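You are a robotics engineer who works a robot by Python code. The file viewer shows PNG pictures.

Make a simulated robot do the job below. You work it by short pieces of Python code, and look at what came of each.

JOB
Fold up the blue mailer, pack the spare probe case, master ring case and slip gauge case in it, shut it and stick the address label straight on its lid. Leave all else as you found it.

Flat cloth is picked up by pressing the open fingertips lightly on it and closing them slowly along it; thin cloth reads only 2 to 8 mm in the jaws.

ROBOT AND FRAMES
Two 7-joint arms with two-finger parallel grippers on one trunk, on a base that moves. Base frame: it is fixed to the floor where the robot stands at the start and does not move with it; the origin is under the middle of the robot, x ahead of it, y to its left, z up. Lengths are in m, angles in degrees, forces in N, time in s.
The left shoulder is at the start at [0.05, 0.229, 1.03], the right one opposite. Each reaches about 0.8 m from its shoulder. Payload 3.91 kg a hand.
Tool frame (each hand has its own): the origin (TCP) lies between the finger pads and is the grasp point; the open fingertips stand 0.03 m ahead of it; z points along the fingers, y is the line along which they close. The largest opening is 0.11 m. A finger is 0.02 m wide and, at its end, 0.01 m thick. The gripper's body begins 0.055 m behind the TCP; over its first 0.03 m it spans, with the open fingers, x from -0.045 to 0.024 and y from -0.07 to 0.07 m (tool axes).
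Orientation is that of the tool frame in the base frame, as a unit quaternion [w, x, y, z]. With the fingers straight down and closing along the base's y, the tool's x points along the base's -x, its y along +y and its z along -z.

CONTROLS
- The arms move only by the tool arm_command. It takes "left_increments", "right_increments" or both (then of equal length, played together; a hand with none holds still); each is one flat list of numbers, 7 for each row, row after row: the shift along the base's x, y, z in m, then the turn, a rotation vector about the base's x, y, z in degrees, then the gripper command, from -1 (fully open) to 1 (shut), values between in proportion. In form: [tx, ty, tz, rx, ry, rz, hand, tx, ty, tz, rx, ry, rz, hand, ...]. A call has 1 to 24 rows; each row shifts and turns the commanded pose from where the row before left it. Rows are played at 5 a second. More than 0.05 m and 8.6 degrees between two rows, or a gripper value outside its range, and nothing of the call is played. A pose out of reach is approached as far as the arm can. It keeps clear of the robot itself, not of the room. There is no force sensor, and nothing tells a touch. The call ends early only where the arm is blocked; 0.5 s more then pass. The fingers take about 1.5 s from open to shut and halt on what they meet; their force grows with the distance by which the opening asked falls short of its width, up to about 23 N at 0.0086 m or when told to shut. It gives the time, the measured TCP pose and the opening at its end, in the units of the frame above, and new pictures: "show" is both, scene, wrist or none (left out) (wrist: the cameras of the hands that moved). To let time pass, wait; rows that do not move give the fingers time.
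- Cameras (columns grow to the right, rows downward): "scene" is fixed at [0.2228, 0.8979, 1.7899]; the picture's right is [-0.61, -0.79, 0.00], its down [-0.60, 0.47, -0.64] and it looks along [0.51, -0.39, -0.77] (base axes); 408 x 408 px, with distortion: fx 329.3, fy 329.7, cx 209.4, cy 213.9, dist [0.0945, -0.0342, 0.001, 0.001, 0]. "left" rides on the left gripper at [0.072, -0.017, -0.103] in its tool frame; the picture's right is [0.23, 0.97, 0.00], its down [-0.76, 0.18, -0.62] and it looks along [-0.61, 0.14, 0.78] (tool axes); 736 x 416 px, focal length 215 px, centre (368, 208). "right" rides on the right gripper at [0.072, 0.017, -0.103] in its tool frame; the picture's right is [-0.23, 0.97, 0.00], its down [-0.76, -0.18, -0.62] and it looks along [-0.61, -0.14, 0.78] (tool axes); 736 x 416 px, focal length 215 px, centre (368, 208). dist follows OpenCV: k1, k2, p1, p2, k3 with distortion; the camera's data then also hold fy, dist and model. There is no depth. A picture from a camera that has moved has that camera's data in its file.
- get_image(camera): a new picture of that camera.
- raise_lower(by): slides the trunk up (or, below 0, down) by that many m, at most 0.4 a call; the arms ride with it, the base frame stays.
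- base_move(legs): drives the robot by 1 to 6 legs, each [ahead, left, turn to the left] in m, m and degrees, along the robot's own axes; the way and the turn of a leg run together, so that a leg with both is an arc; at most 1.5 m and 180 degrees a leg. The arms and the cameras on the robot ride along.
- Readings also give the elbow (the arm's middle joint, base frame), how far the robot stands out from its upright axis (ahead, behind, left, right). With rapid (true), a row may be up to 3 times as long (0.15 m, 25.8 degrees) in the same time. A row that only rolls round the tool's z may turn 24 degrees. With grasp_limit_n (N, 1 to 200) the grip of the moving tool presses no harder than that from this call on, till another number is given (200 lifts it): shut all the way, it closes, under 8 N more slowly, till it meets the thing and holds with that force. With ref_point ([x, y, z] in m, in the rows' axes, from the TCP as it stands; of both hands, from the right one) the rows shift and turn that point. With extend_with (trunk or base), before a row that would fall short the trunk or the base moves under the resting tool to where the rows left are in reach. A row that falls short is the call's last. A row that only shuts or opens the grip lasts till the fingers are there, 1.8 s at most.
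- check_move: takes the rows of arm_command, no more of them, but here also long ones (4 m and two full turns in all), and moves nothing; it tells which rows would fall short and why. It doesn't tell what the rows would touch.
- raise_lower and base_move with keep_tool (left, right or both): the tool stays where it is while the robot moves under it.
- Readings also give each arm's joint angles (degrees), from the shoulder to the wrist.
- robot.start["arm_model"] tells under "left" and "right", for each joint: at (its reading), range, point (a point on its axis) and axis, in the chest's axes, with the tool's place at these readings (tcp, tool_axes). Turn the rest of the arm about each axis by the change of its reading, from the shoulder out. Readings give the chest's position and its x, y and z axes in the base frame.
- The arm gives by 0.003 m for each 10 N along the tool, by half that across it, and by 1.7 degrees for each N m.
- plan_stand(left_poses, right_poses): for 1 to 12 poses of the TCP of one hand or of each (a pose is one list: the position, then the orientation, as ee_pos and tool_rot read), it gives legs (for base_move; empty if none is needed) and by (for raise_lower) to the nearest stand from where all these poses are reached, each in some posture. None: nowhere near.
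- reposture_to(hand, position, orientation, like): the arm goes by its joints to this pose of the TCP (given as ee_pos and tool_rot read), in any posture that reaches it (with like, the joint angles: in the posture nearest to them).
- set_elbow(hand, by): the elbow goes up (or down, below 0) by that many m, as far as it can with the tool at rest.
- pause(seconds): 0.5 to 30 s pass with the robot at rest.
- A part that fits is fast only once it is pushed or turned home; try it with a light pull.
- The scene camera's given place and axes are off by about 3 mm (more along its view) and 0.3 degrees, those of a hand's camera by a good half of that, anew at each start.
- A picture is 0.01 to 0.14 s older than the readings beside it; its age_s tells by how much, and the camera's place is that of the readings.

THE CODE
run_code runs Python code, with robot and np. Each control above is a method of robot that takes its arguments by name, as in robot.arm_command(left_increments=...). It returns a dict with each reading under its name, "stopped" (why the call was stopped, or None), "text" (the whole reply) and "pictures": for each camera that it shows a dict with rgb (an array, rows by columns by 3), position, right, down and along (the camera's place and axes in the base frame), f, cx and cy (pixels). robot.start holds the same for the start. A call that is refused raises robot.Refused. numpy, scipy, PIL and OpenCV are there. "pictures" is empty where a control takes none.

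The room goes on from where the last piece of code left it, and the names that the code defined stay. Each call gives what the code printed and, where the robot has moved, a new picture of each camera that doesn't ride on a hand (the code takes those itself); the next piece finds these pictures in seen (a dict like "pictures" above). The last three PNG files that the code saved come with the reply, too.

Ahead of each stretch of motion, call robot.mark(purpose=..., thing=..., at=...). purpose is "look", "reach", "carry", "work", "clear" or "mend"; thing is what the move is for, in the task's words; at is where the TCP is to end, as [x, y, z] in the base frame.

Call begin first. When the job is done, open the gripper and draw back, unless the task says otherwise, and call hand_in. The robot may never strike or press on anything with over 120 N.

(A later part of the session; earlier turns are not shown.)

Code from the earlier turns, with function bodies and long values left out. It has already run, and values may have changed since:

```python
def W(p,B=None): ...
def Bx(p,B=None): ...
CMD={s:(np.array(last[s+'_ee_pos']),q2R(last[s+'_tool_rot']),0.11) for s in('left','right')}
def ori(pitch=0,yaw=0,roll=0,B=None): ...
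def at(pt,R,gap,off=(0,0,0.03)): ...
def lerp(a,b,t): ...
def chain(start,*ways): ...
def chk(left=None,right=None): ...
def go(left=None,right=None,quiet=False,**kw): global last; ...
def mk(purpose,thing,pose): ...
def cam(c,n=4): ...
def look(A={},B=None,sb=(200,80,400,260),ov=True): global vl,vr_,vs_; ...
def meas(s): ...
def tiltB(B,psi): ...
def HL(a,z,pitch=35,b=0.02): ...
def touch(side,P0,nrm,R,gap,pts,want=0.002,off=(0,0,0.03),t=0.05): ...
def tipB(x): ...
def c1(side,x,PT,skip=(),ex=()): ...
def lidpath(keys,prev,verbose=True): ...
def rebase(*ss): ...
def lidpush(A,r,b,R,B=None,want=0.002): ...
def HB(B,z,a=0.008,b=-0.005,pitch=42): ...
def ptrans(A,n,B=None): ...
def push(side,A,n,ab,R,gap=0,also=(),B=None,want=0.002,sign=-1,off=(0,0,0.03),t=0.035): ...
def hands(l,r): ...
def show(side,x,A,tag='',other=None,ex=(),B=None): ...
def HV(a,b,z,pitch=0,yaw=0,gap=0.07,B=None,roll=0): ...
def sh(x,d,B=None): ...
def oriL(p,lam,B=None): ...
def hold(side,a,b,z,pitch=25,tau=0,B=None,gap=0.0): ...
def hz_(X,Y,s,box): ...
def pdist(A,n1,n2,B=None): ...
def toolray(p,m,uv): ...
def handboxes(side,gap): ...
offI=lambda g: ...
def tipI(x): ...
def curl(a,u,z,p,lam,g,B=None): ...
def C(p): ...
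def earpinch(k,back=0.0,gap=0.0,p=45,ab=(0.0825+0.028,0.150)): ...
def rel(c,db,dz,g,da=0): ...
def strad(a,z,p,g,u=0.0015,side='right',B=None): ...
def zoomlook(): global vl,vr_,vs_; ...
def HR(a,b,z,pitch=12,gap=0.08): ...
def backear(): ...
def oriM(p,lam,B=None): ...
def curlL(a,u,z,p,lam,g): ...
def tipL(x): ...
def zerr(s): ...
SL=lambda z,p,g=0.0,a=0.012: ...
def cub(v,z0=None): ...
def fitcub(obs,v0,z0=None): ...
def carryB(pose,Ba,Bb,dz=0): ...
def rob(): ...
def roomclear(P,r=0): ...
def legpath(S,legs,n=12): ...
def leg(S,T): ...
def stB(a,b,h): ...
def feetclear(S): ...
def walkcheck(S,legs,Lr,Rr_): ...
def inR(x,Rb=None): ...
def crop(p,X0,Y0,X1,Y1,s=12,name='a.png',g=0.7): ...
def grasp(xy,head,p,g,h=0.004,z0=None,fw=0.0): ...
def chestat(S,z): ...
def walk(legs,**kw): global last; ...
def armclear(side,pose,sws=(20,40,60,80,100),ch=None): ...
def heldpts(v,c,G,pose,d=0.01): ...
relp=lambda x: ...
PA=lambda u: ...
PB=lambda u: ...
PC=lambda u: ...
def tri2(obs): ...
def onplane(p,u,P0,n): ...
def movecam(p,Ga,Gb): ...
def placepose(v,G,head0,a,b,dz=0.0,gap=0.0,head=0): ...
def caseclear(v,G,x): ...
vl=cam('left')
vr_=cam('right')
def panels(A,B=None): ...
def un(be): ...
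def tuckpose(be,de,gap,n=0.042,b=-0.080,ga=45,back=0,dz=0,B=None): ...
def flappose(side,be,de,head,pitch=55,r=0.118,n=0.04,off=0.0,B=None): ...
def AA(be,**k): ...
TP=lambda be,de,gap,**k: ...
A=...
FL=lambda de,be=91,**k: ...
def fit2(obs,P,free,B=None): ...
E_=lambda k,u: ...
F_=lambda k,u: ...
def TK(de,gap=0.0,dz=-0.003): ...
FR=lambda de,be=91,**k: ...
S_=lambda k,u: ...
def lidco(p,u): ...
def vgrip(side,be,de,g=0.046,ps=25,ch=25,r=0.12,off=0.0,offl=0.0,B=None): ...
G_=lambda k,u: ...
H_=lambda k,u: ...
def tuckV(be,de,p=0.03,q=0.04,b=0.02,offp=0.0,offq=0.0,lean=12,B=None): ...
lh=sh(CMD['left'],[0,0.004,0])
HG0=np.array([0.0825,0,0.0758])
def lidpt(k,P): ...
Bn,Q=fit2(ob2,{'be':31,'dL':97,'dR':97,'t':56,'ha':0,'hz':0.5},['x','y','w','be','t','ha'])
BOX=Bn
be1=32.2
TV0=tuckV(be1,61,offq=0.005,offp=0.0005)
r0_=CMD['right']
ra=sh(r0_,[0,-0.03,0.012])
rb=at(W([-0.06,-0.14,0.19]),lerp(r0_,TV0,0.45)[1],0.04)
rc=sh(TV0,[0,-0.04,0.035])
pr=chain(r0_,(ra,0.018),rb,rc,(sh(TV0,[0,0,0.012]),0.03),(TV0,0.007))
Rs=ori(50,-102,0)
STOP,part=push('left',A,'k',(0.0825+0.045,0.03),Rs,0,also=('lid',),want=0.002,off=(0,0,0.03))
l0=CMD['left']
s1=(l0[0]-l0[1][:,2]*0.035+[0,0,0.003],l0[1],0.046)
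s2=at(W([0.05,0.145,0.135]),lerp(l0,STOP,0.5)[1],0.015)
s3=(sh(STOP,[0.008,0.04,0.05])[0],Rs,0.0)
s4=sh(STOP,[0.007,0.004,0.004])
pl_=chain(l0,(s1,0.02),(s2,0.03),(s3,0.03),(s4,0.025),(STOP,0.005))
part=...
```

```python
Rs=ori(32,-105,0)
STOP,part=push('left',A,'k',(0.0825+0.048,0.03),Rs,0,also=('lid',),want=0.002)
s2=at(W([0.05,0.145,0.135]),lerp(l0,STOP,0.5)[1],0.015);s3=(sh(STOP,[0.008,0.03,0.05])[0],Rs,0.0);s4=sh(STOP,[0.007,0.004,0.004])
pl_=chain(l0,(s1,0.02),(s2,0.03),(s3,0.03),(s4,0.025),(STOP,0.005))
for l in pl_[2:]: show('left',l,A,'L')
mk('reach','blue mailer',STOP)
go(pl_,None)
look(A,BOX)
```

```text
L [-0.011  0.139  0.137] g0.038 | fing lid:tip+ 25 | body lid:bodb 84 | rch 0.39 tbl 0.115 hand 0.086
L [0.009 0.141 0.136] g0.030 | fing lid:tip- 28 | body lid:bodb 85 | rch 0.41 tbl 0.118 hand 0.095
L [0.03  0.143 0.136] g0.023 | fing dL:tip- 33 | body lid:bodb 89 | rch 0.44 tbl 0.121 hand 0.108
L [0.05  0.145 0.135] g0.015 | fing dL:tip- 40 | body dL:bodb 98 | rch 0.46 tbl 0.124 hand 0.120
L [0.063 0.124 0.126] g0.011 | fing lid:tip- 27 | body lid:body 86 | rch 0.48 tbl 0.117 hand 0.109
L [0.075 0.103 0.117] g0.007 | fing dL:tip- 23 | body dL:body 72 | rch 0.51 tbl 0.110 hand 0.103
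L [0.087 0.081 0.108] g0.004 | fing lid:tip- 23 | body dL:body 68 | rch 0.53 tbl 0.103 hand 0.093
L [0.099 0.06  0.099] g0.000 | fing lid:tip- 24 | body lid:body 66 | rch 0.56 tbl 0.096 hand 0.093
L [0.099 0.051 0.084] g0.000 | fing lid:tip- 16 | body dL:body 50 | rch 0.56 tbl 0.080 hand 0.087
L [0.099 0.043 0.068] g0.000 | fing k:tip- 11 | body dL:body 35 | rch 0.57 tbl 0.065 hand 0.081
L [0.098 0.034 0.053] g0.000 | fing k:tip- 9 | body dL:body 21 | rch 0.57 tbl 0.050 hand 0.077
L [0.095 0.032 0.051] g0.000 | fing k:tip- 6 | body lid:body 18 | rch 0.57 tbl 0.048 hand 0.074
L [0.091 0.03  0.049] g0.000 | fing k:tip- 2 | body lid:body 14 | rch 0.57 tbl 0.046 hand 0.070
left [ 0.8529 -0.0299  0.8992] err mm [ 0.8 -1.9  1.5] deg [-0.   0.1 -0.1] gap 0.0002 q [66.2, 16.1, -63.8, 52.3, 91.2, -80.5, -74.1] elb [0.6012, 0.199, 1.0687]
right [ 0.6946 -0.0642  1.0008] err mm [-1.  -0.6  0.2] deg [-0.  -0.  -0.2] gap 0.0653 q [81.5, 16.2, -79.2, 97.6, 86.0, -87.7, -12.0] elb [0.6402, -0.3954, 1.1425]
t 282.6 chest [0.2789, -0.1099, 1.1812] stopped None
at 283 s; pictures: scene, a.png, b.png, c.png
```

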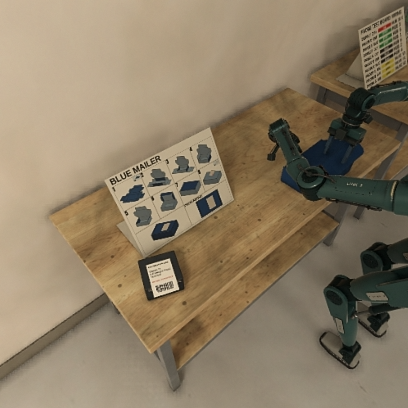

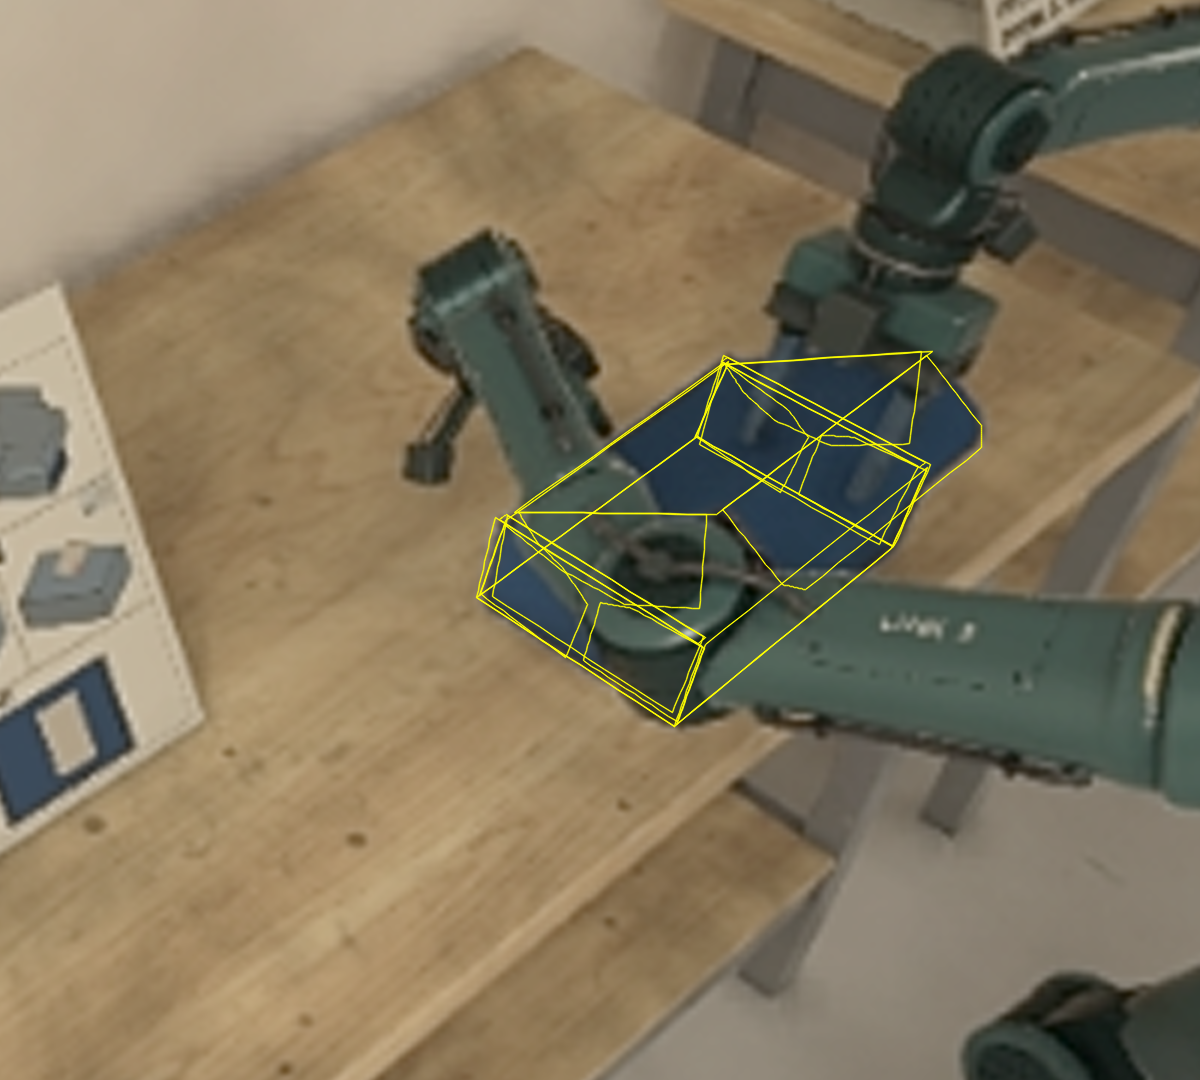

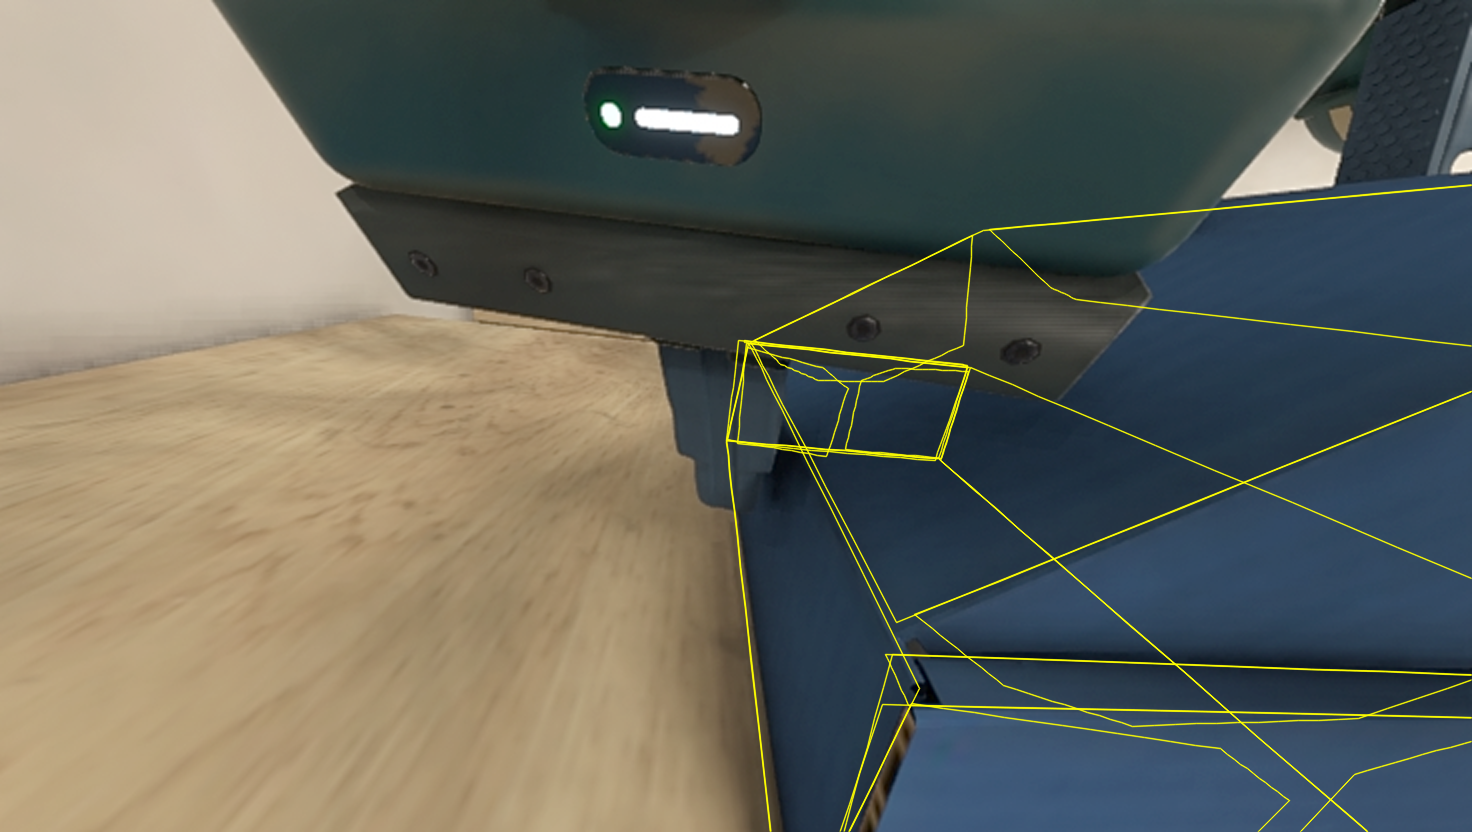

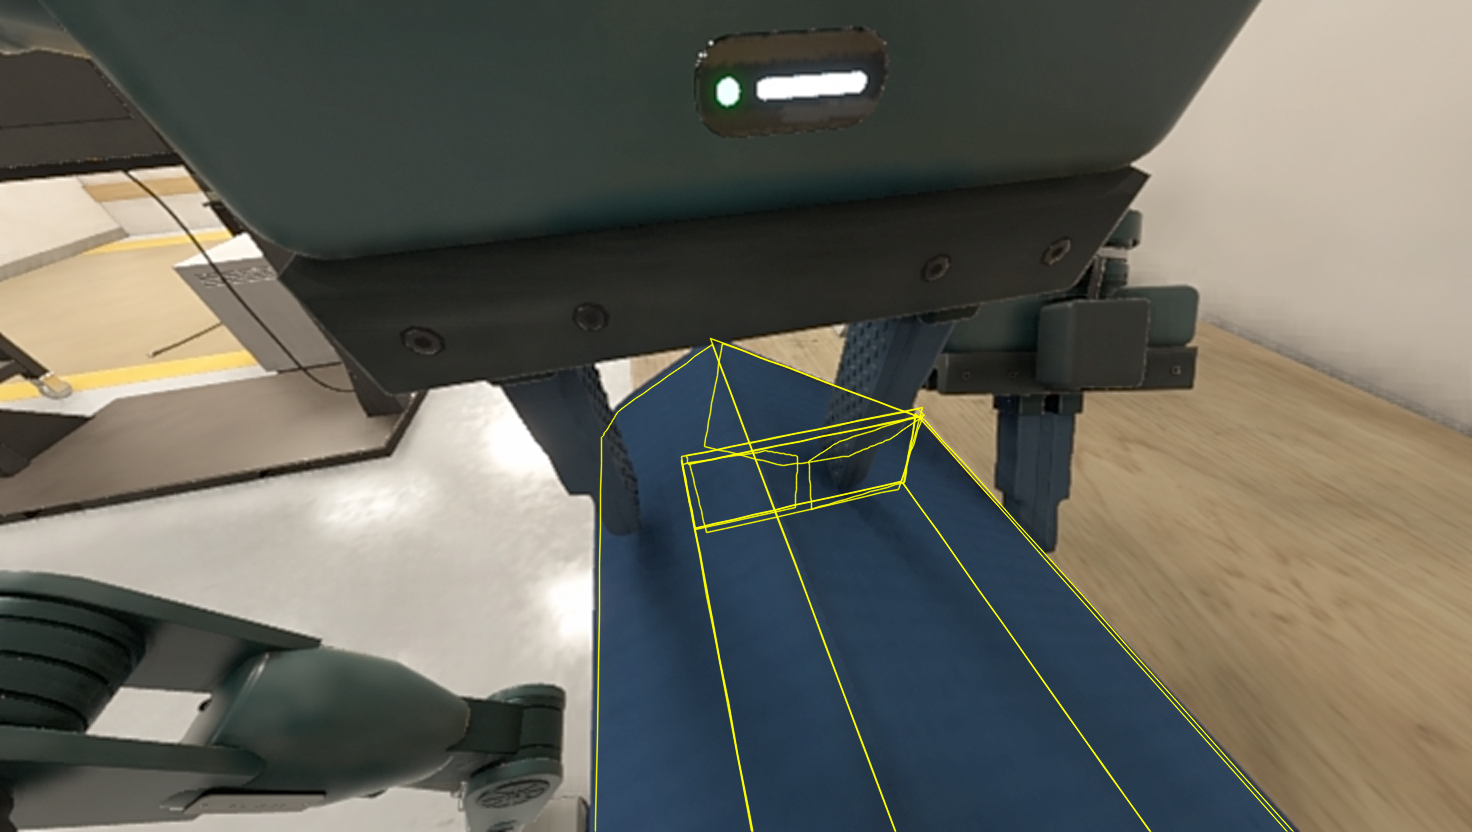

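```python
pr=[]
for t in np.linspace(0,1,9)[1:]:
    HG=HG0+[-0.0068+0.003*t,0,0];pr.append(tuckV(32.2-2.7*t,61+42*t,offq=0.005*max(0,1-3*t)))
mk('work','blue mailer tuck flap',pr[-1])
go(None,pr)
A.update(k=93,lid=90-29.5-3,tuck=103)
look(A,BOX)
```

```text
left [ 0.8534 -0.0299  0.8996] err mm [ 1.3 -1.9  1.9] deg [ 0.  -0.1  0.1] gap 0.0002 q [66.3, 16.0, -63.8, 51.9, 91.2, -80.4, -74.3] elb [0.6, 0.1923, 1.0674]
right [ 0.6903 -0.0648  0.9781] err mm [-0.7 -0.9  0.3] deg [0.  0.1 0. ] gap 0.0469 q [81.5, 19.3, -91.2, 118.5, 48.5, -81.7, 5.7] elb [0.6333, -0.4094, 1.137]
t 284.6 chest [0.2789, -0.1098, 1.1828] stopped None
at 285 s; pictures: scene, a.png, b.png, c.png
```

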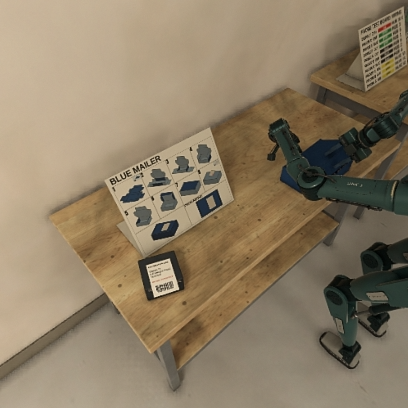

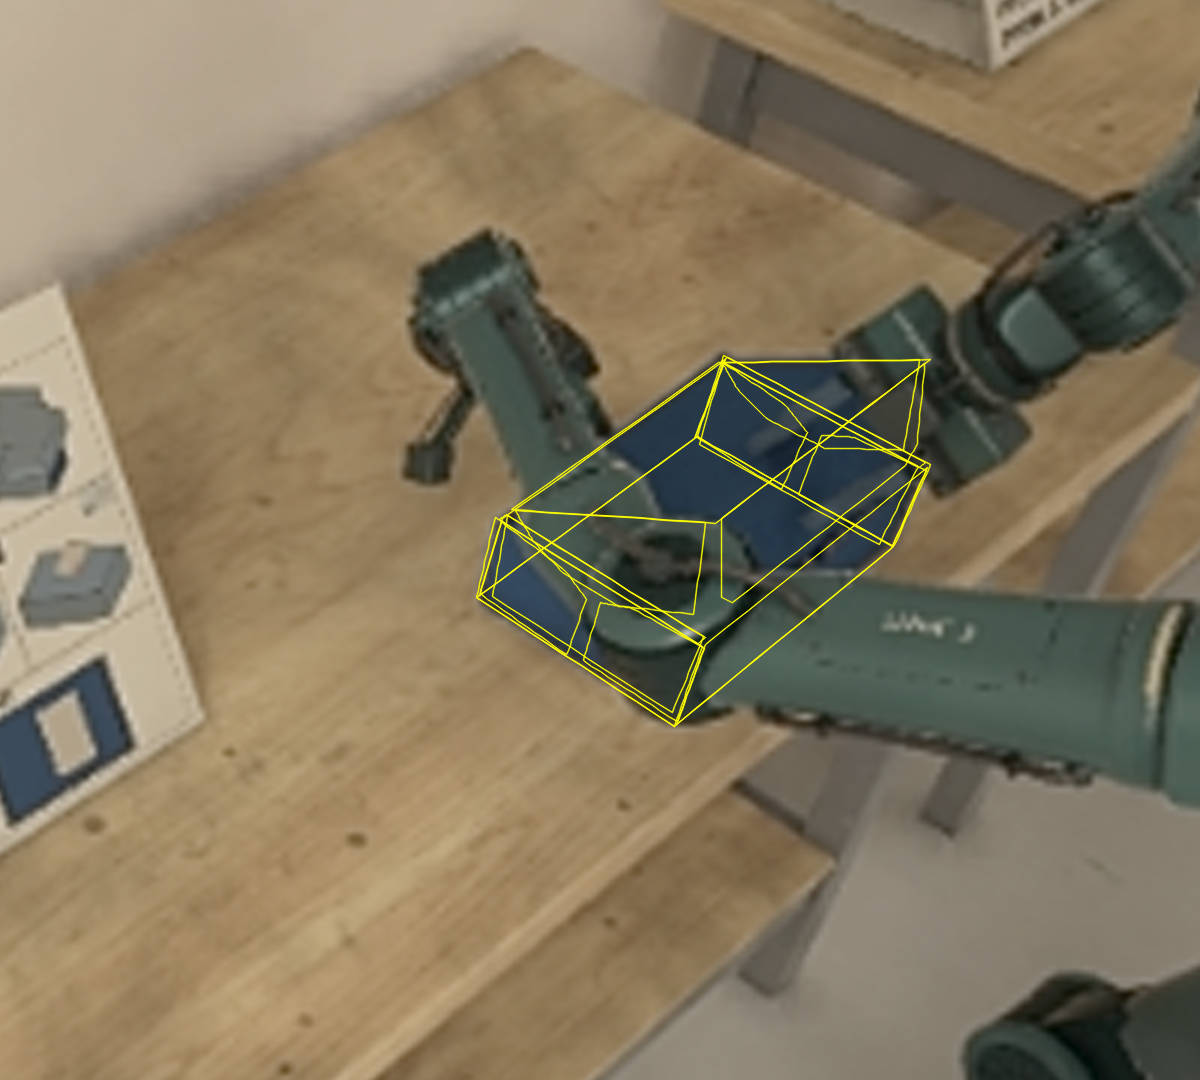

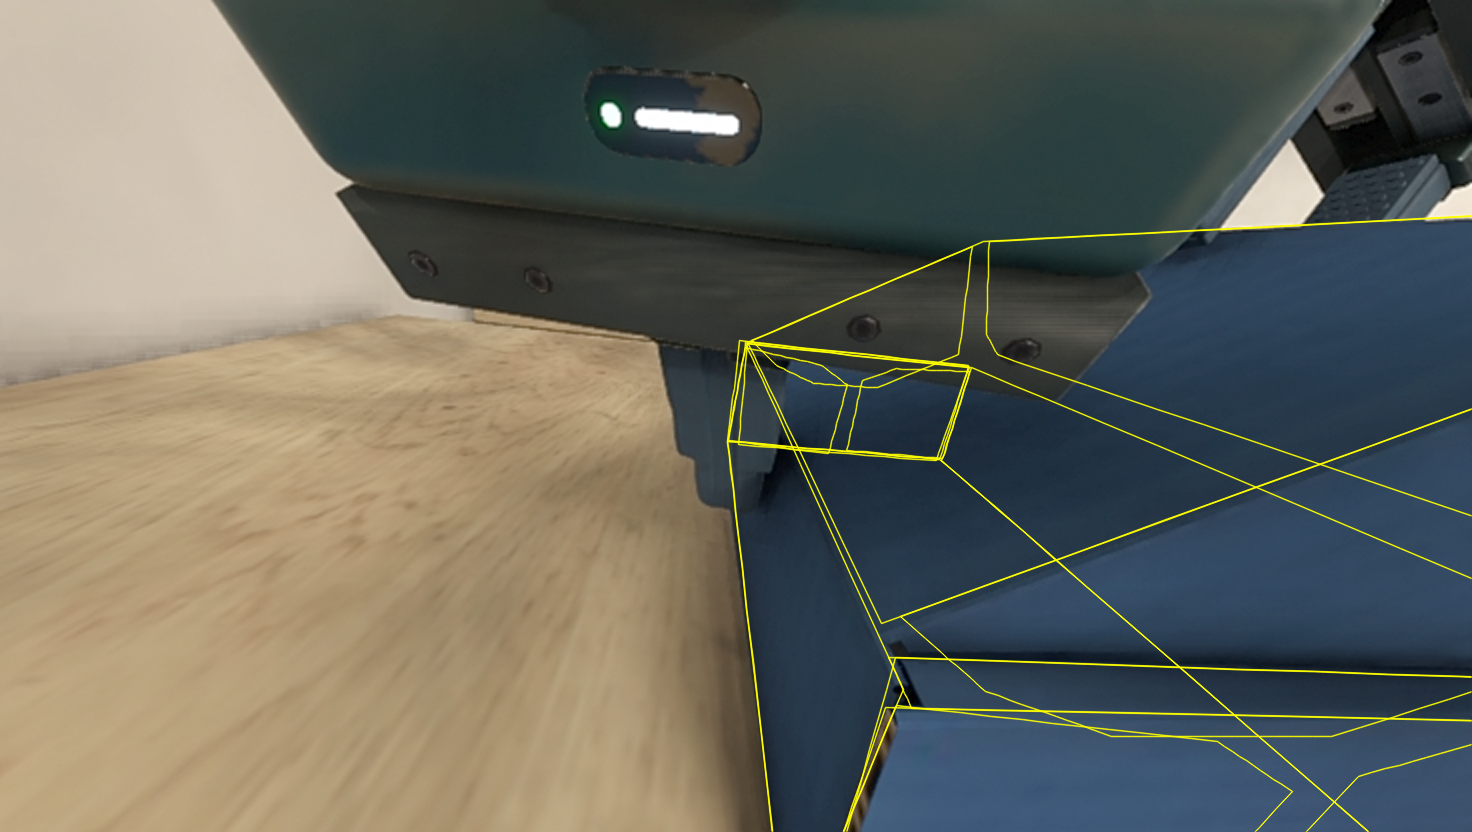

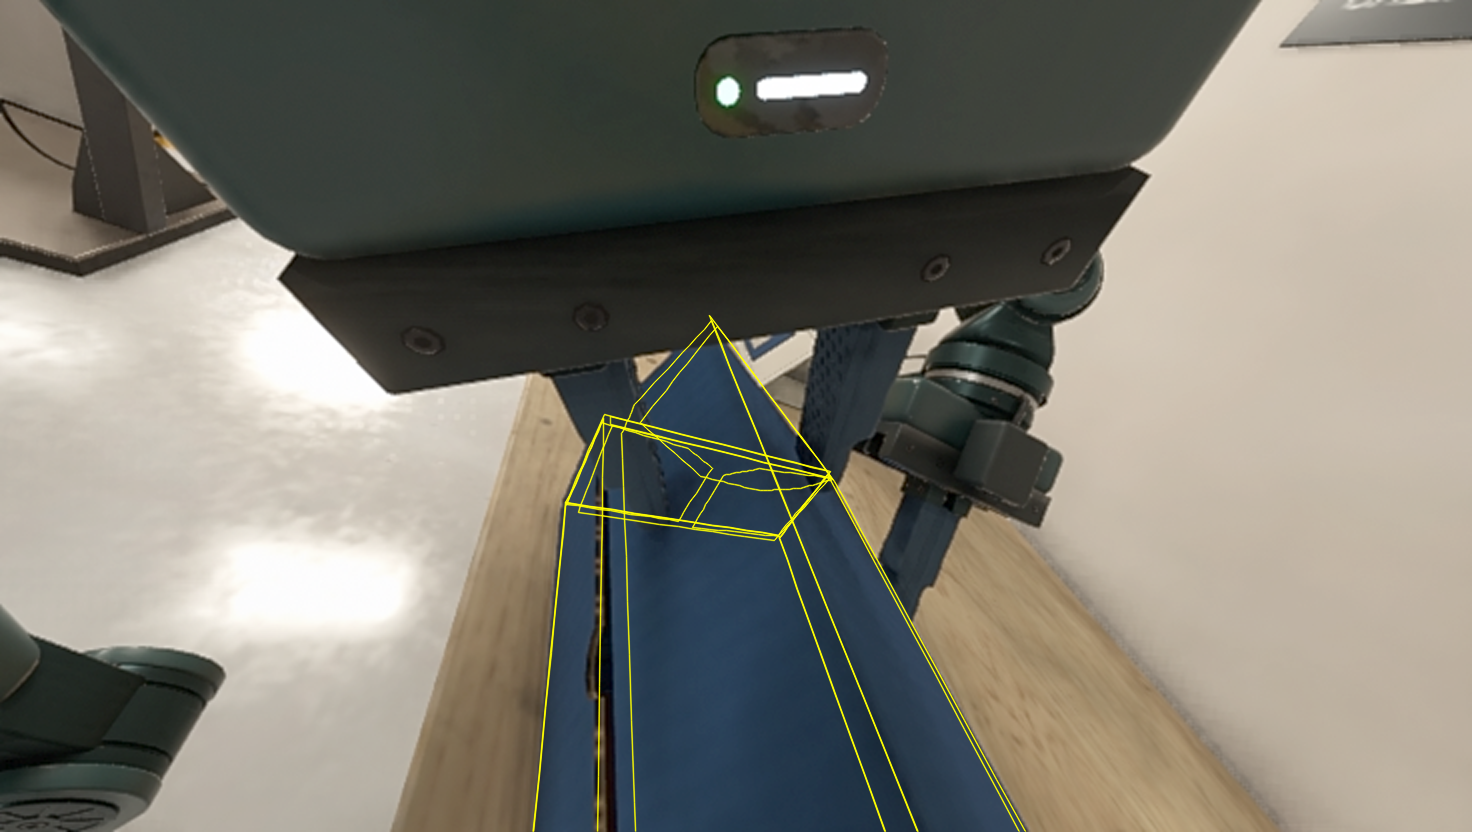

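```python
cH=crop(vr_,520,330,1060,832,4,'a.png',0.45);cI=crop(vr_,560,460,680,832,6,'b.png',0.4);cG=crop(vl,700,190,1472,832,3,'c.png',0.5)
print(Bx(vr_['position']))
```

```text
a.png (206, 0, 476, 251)
b.png (396, 0, 456, 186)
c.png (0, 0, 386, 321)
[-0.12785547 -0.07018161  0.21844458]
at 285 s; pictures: a.png, b.png, c.png
```

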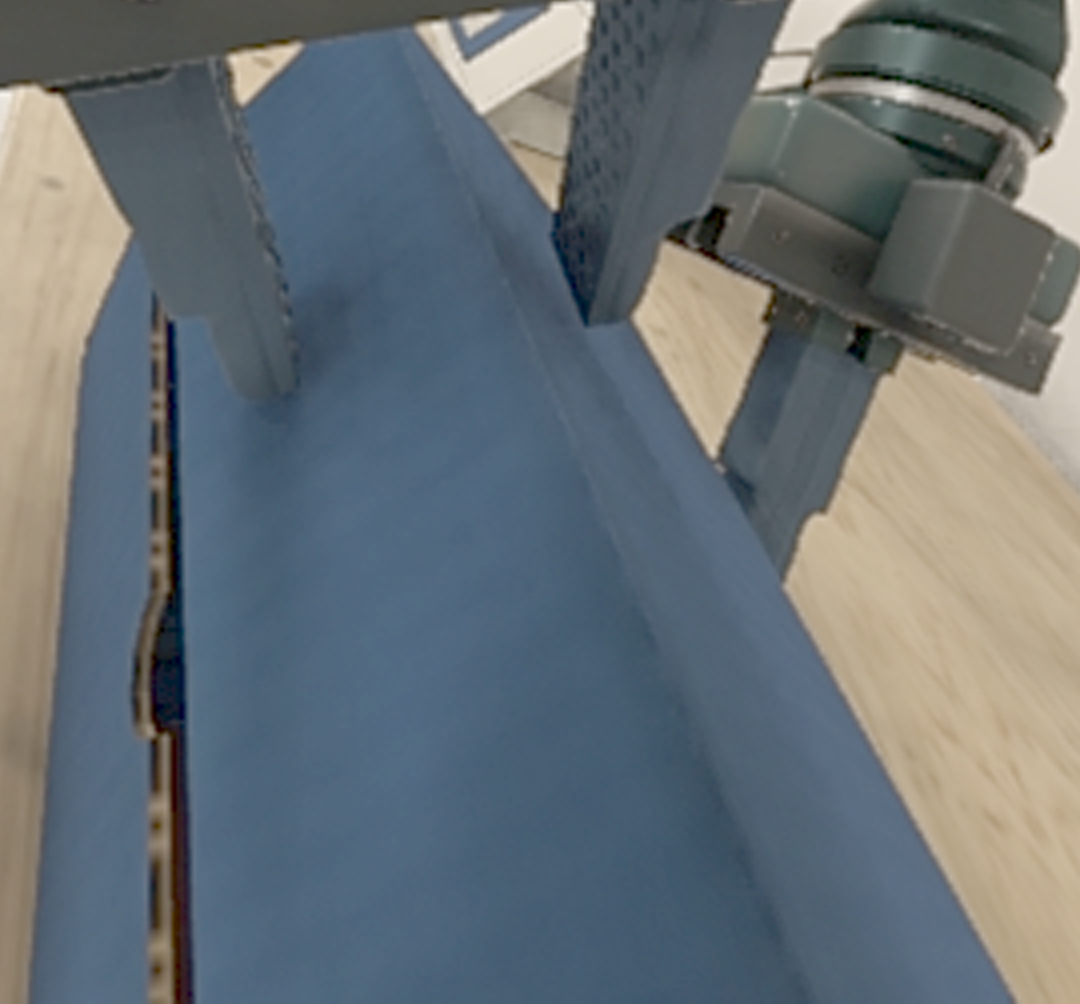

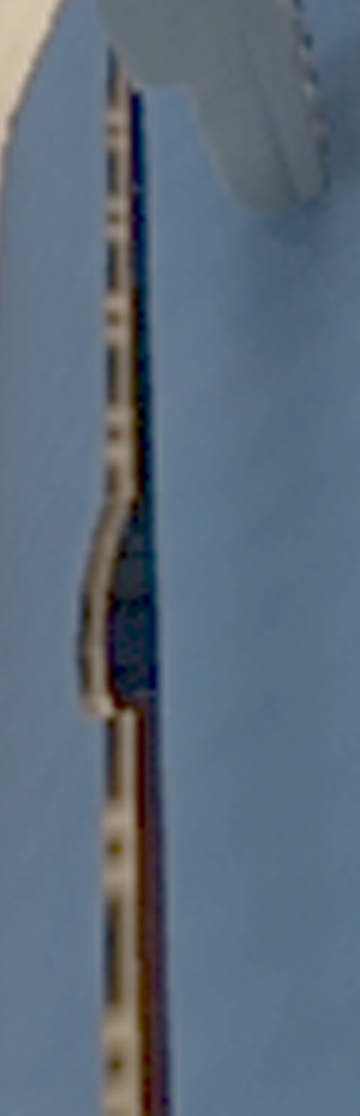

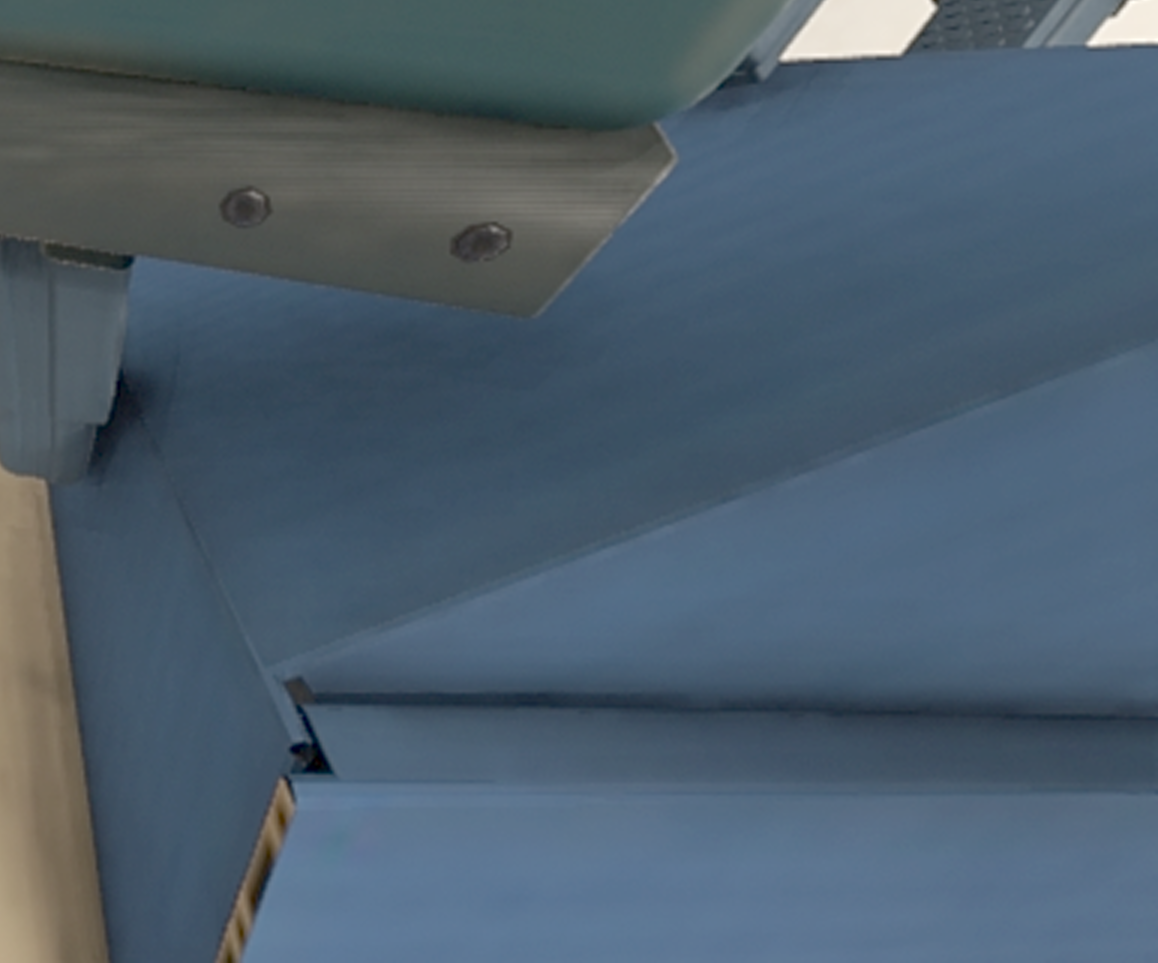

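```python
import inspect
look(AA(29.5),BOX,ov=False)
```

```text
at 285 s; pictures: a.png, b.png, c.png
```

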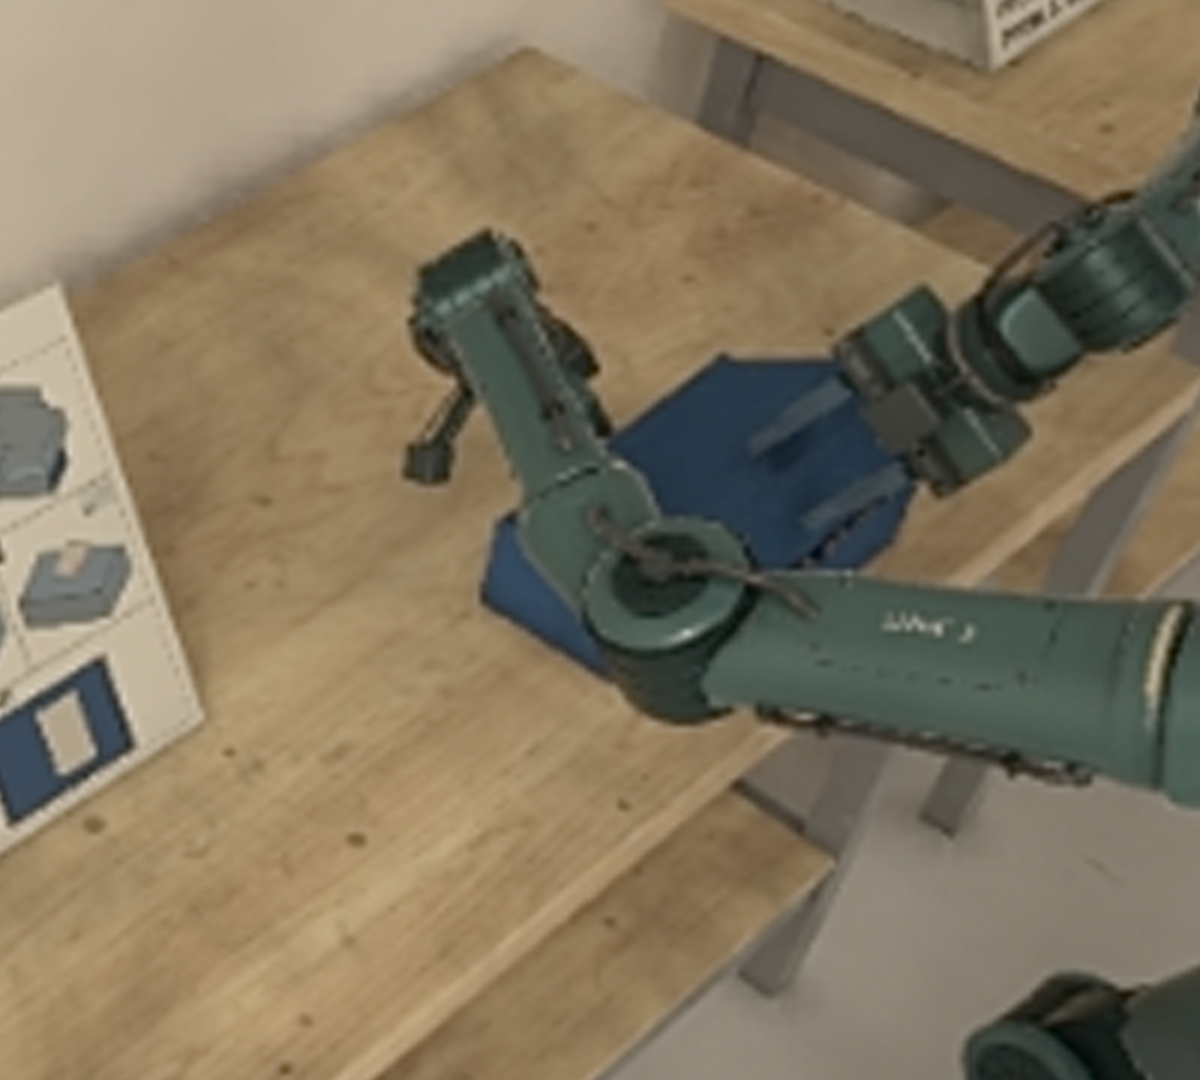

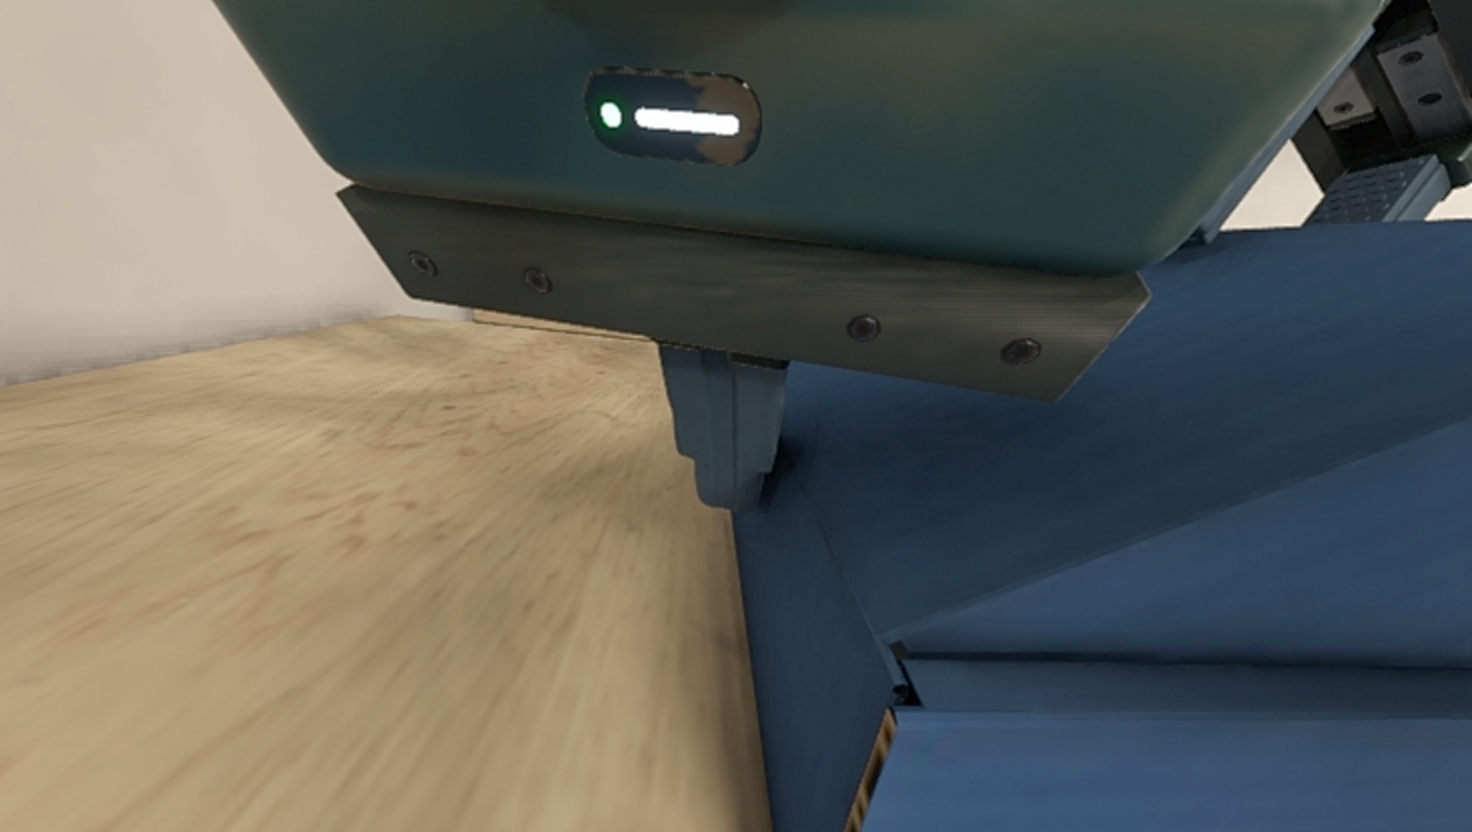

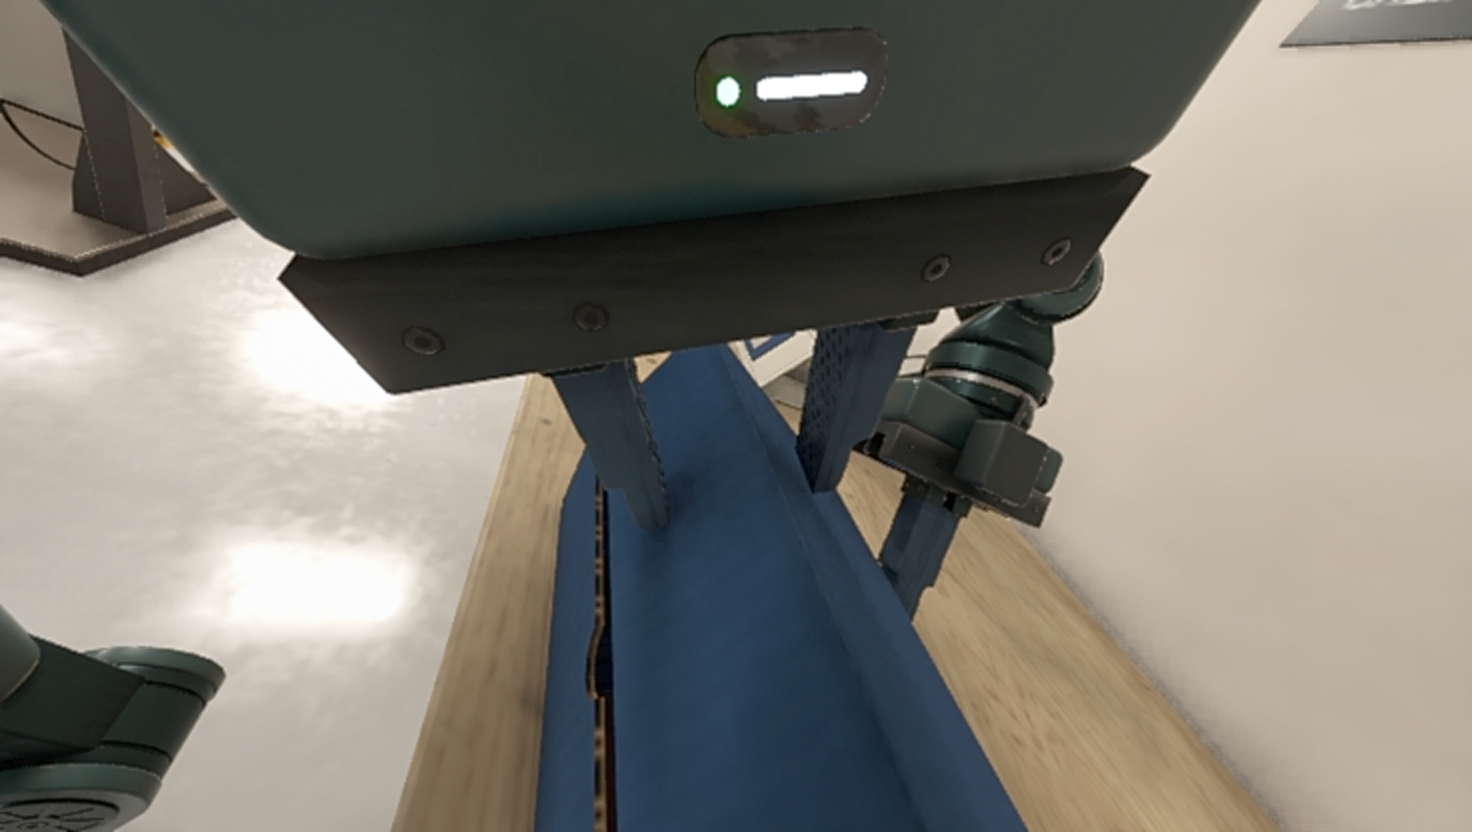

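```python
P1=tuckV(27.5,110)
print(Bx(P1[0]),P1[2],Bx(CMD['right'][0]))
mk('work','lid of the blue mailer',P1)
go(right=[tuckV(29.2,107),tuckV(28.5,110),P1,P1])
look(AA(27.5),BOX,ov=False)
cH=crop(vr_,520,440,920,832,s=5,name='a.png')
```

```text
[-0.07053242  0.02256598  0.1472337 ] 0.04338808819282547 [-0.06818051  0.02256598  0.15447283]
left [ 0.8545 -0.0296  0.8982] err mm [ 2.4 -1.6  0.5] deg [ 0.  -0.1  0.1] gap 0.0002 q [66.3, 16.0, -63.8, 52.0, 91.2, -80.4, -74.2] elb [0.6, 0.1923, 1.0674]
right [ 0.6873 -0.0635  0.9706] err mm [-1.3  0.6  0.1] deg [0.1 0.4 0.1] gap 0.0445 q [80.4, 19.0, -94.6, 121.4, 38.8, -82.8, 9.4] elb [0.6371, -0.4089, 1.1301]
t 285.5 chest [0.279, -0.1098, 1.1828] stopped None
a.png (276, 0, 476, 196)
at 286 s; pictures: scene, b.png, c.png, a.png
```

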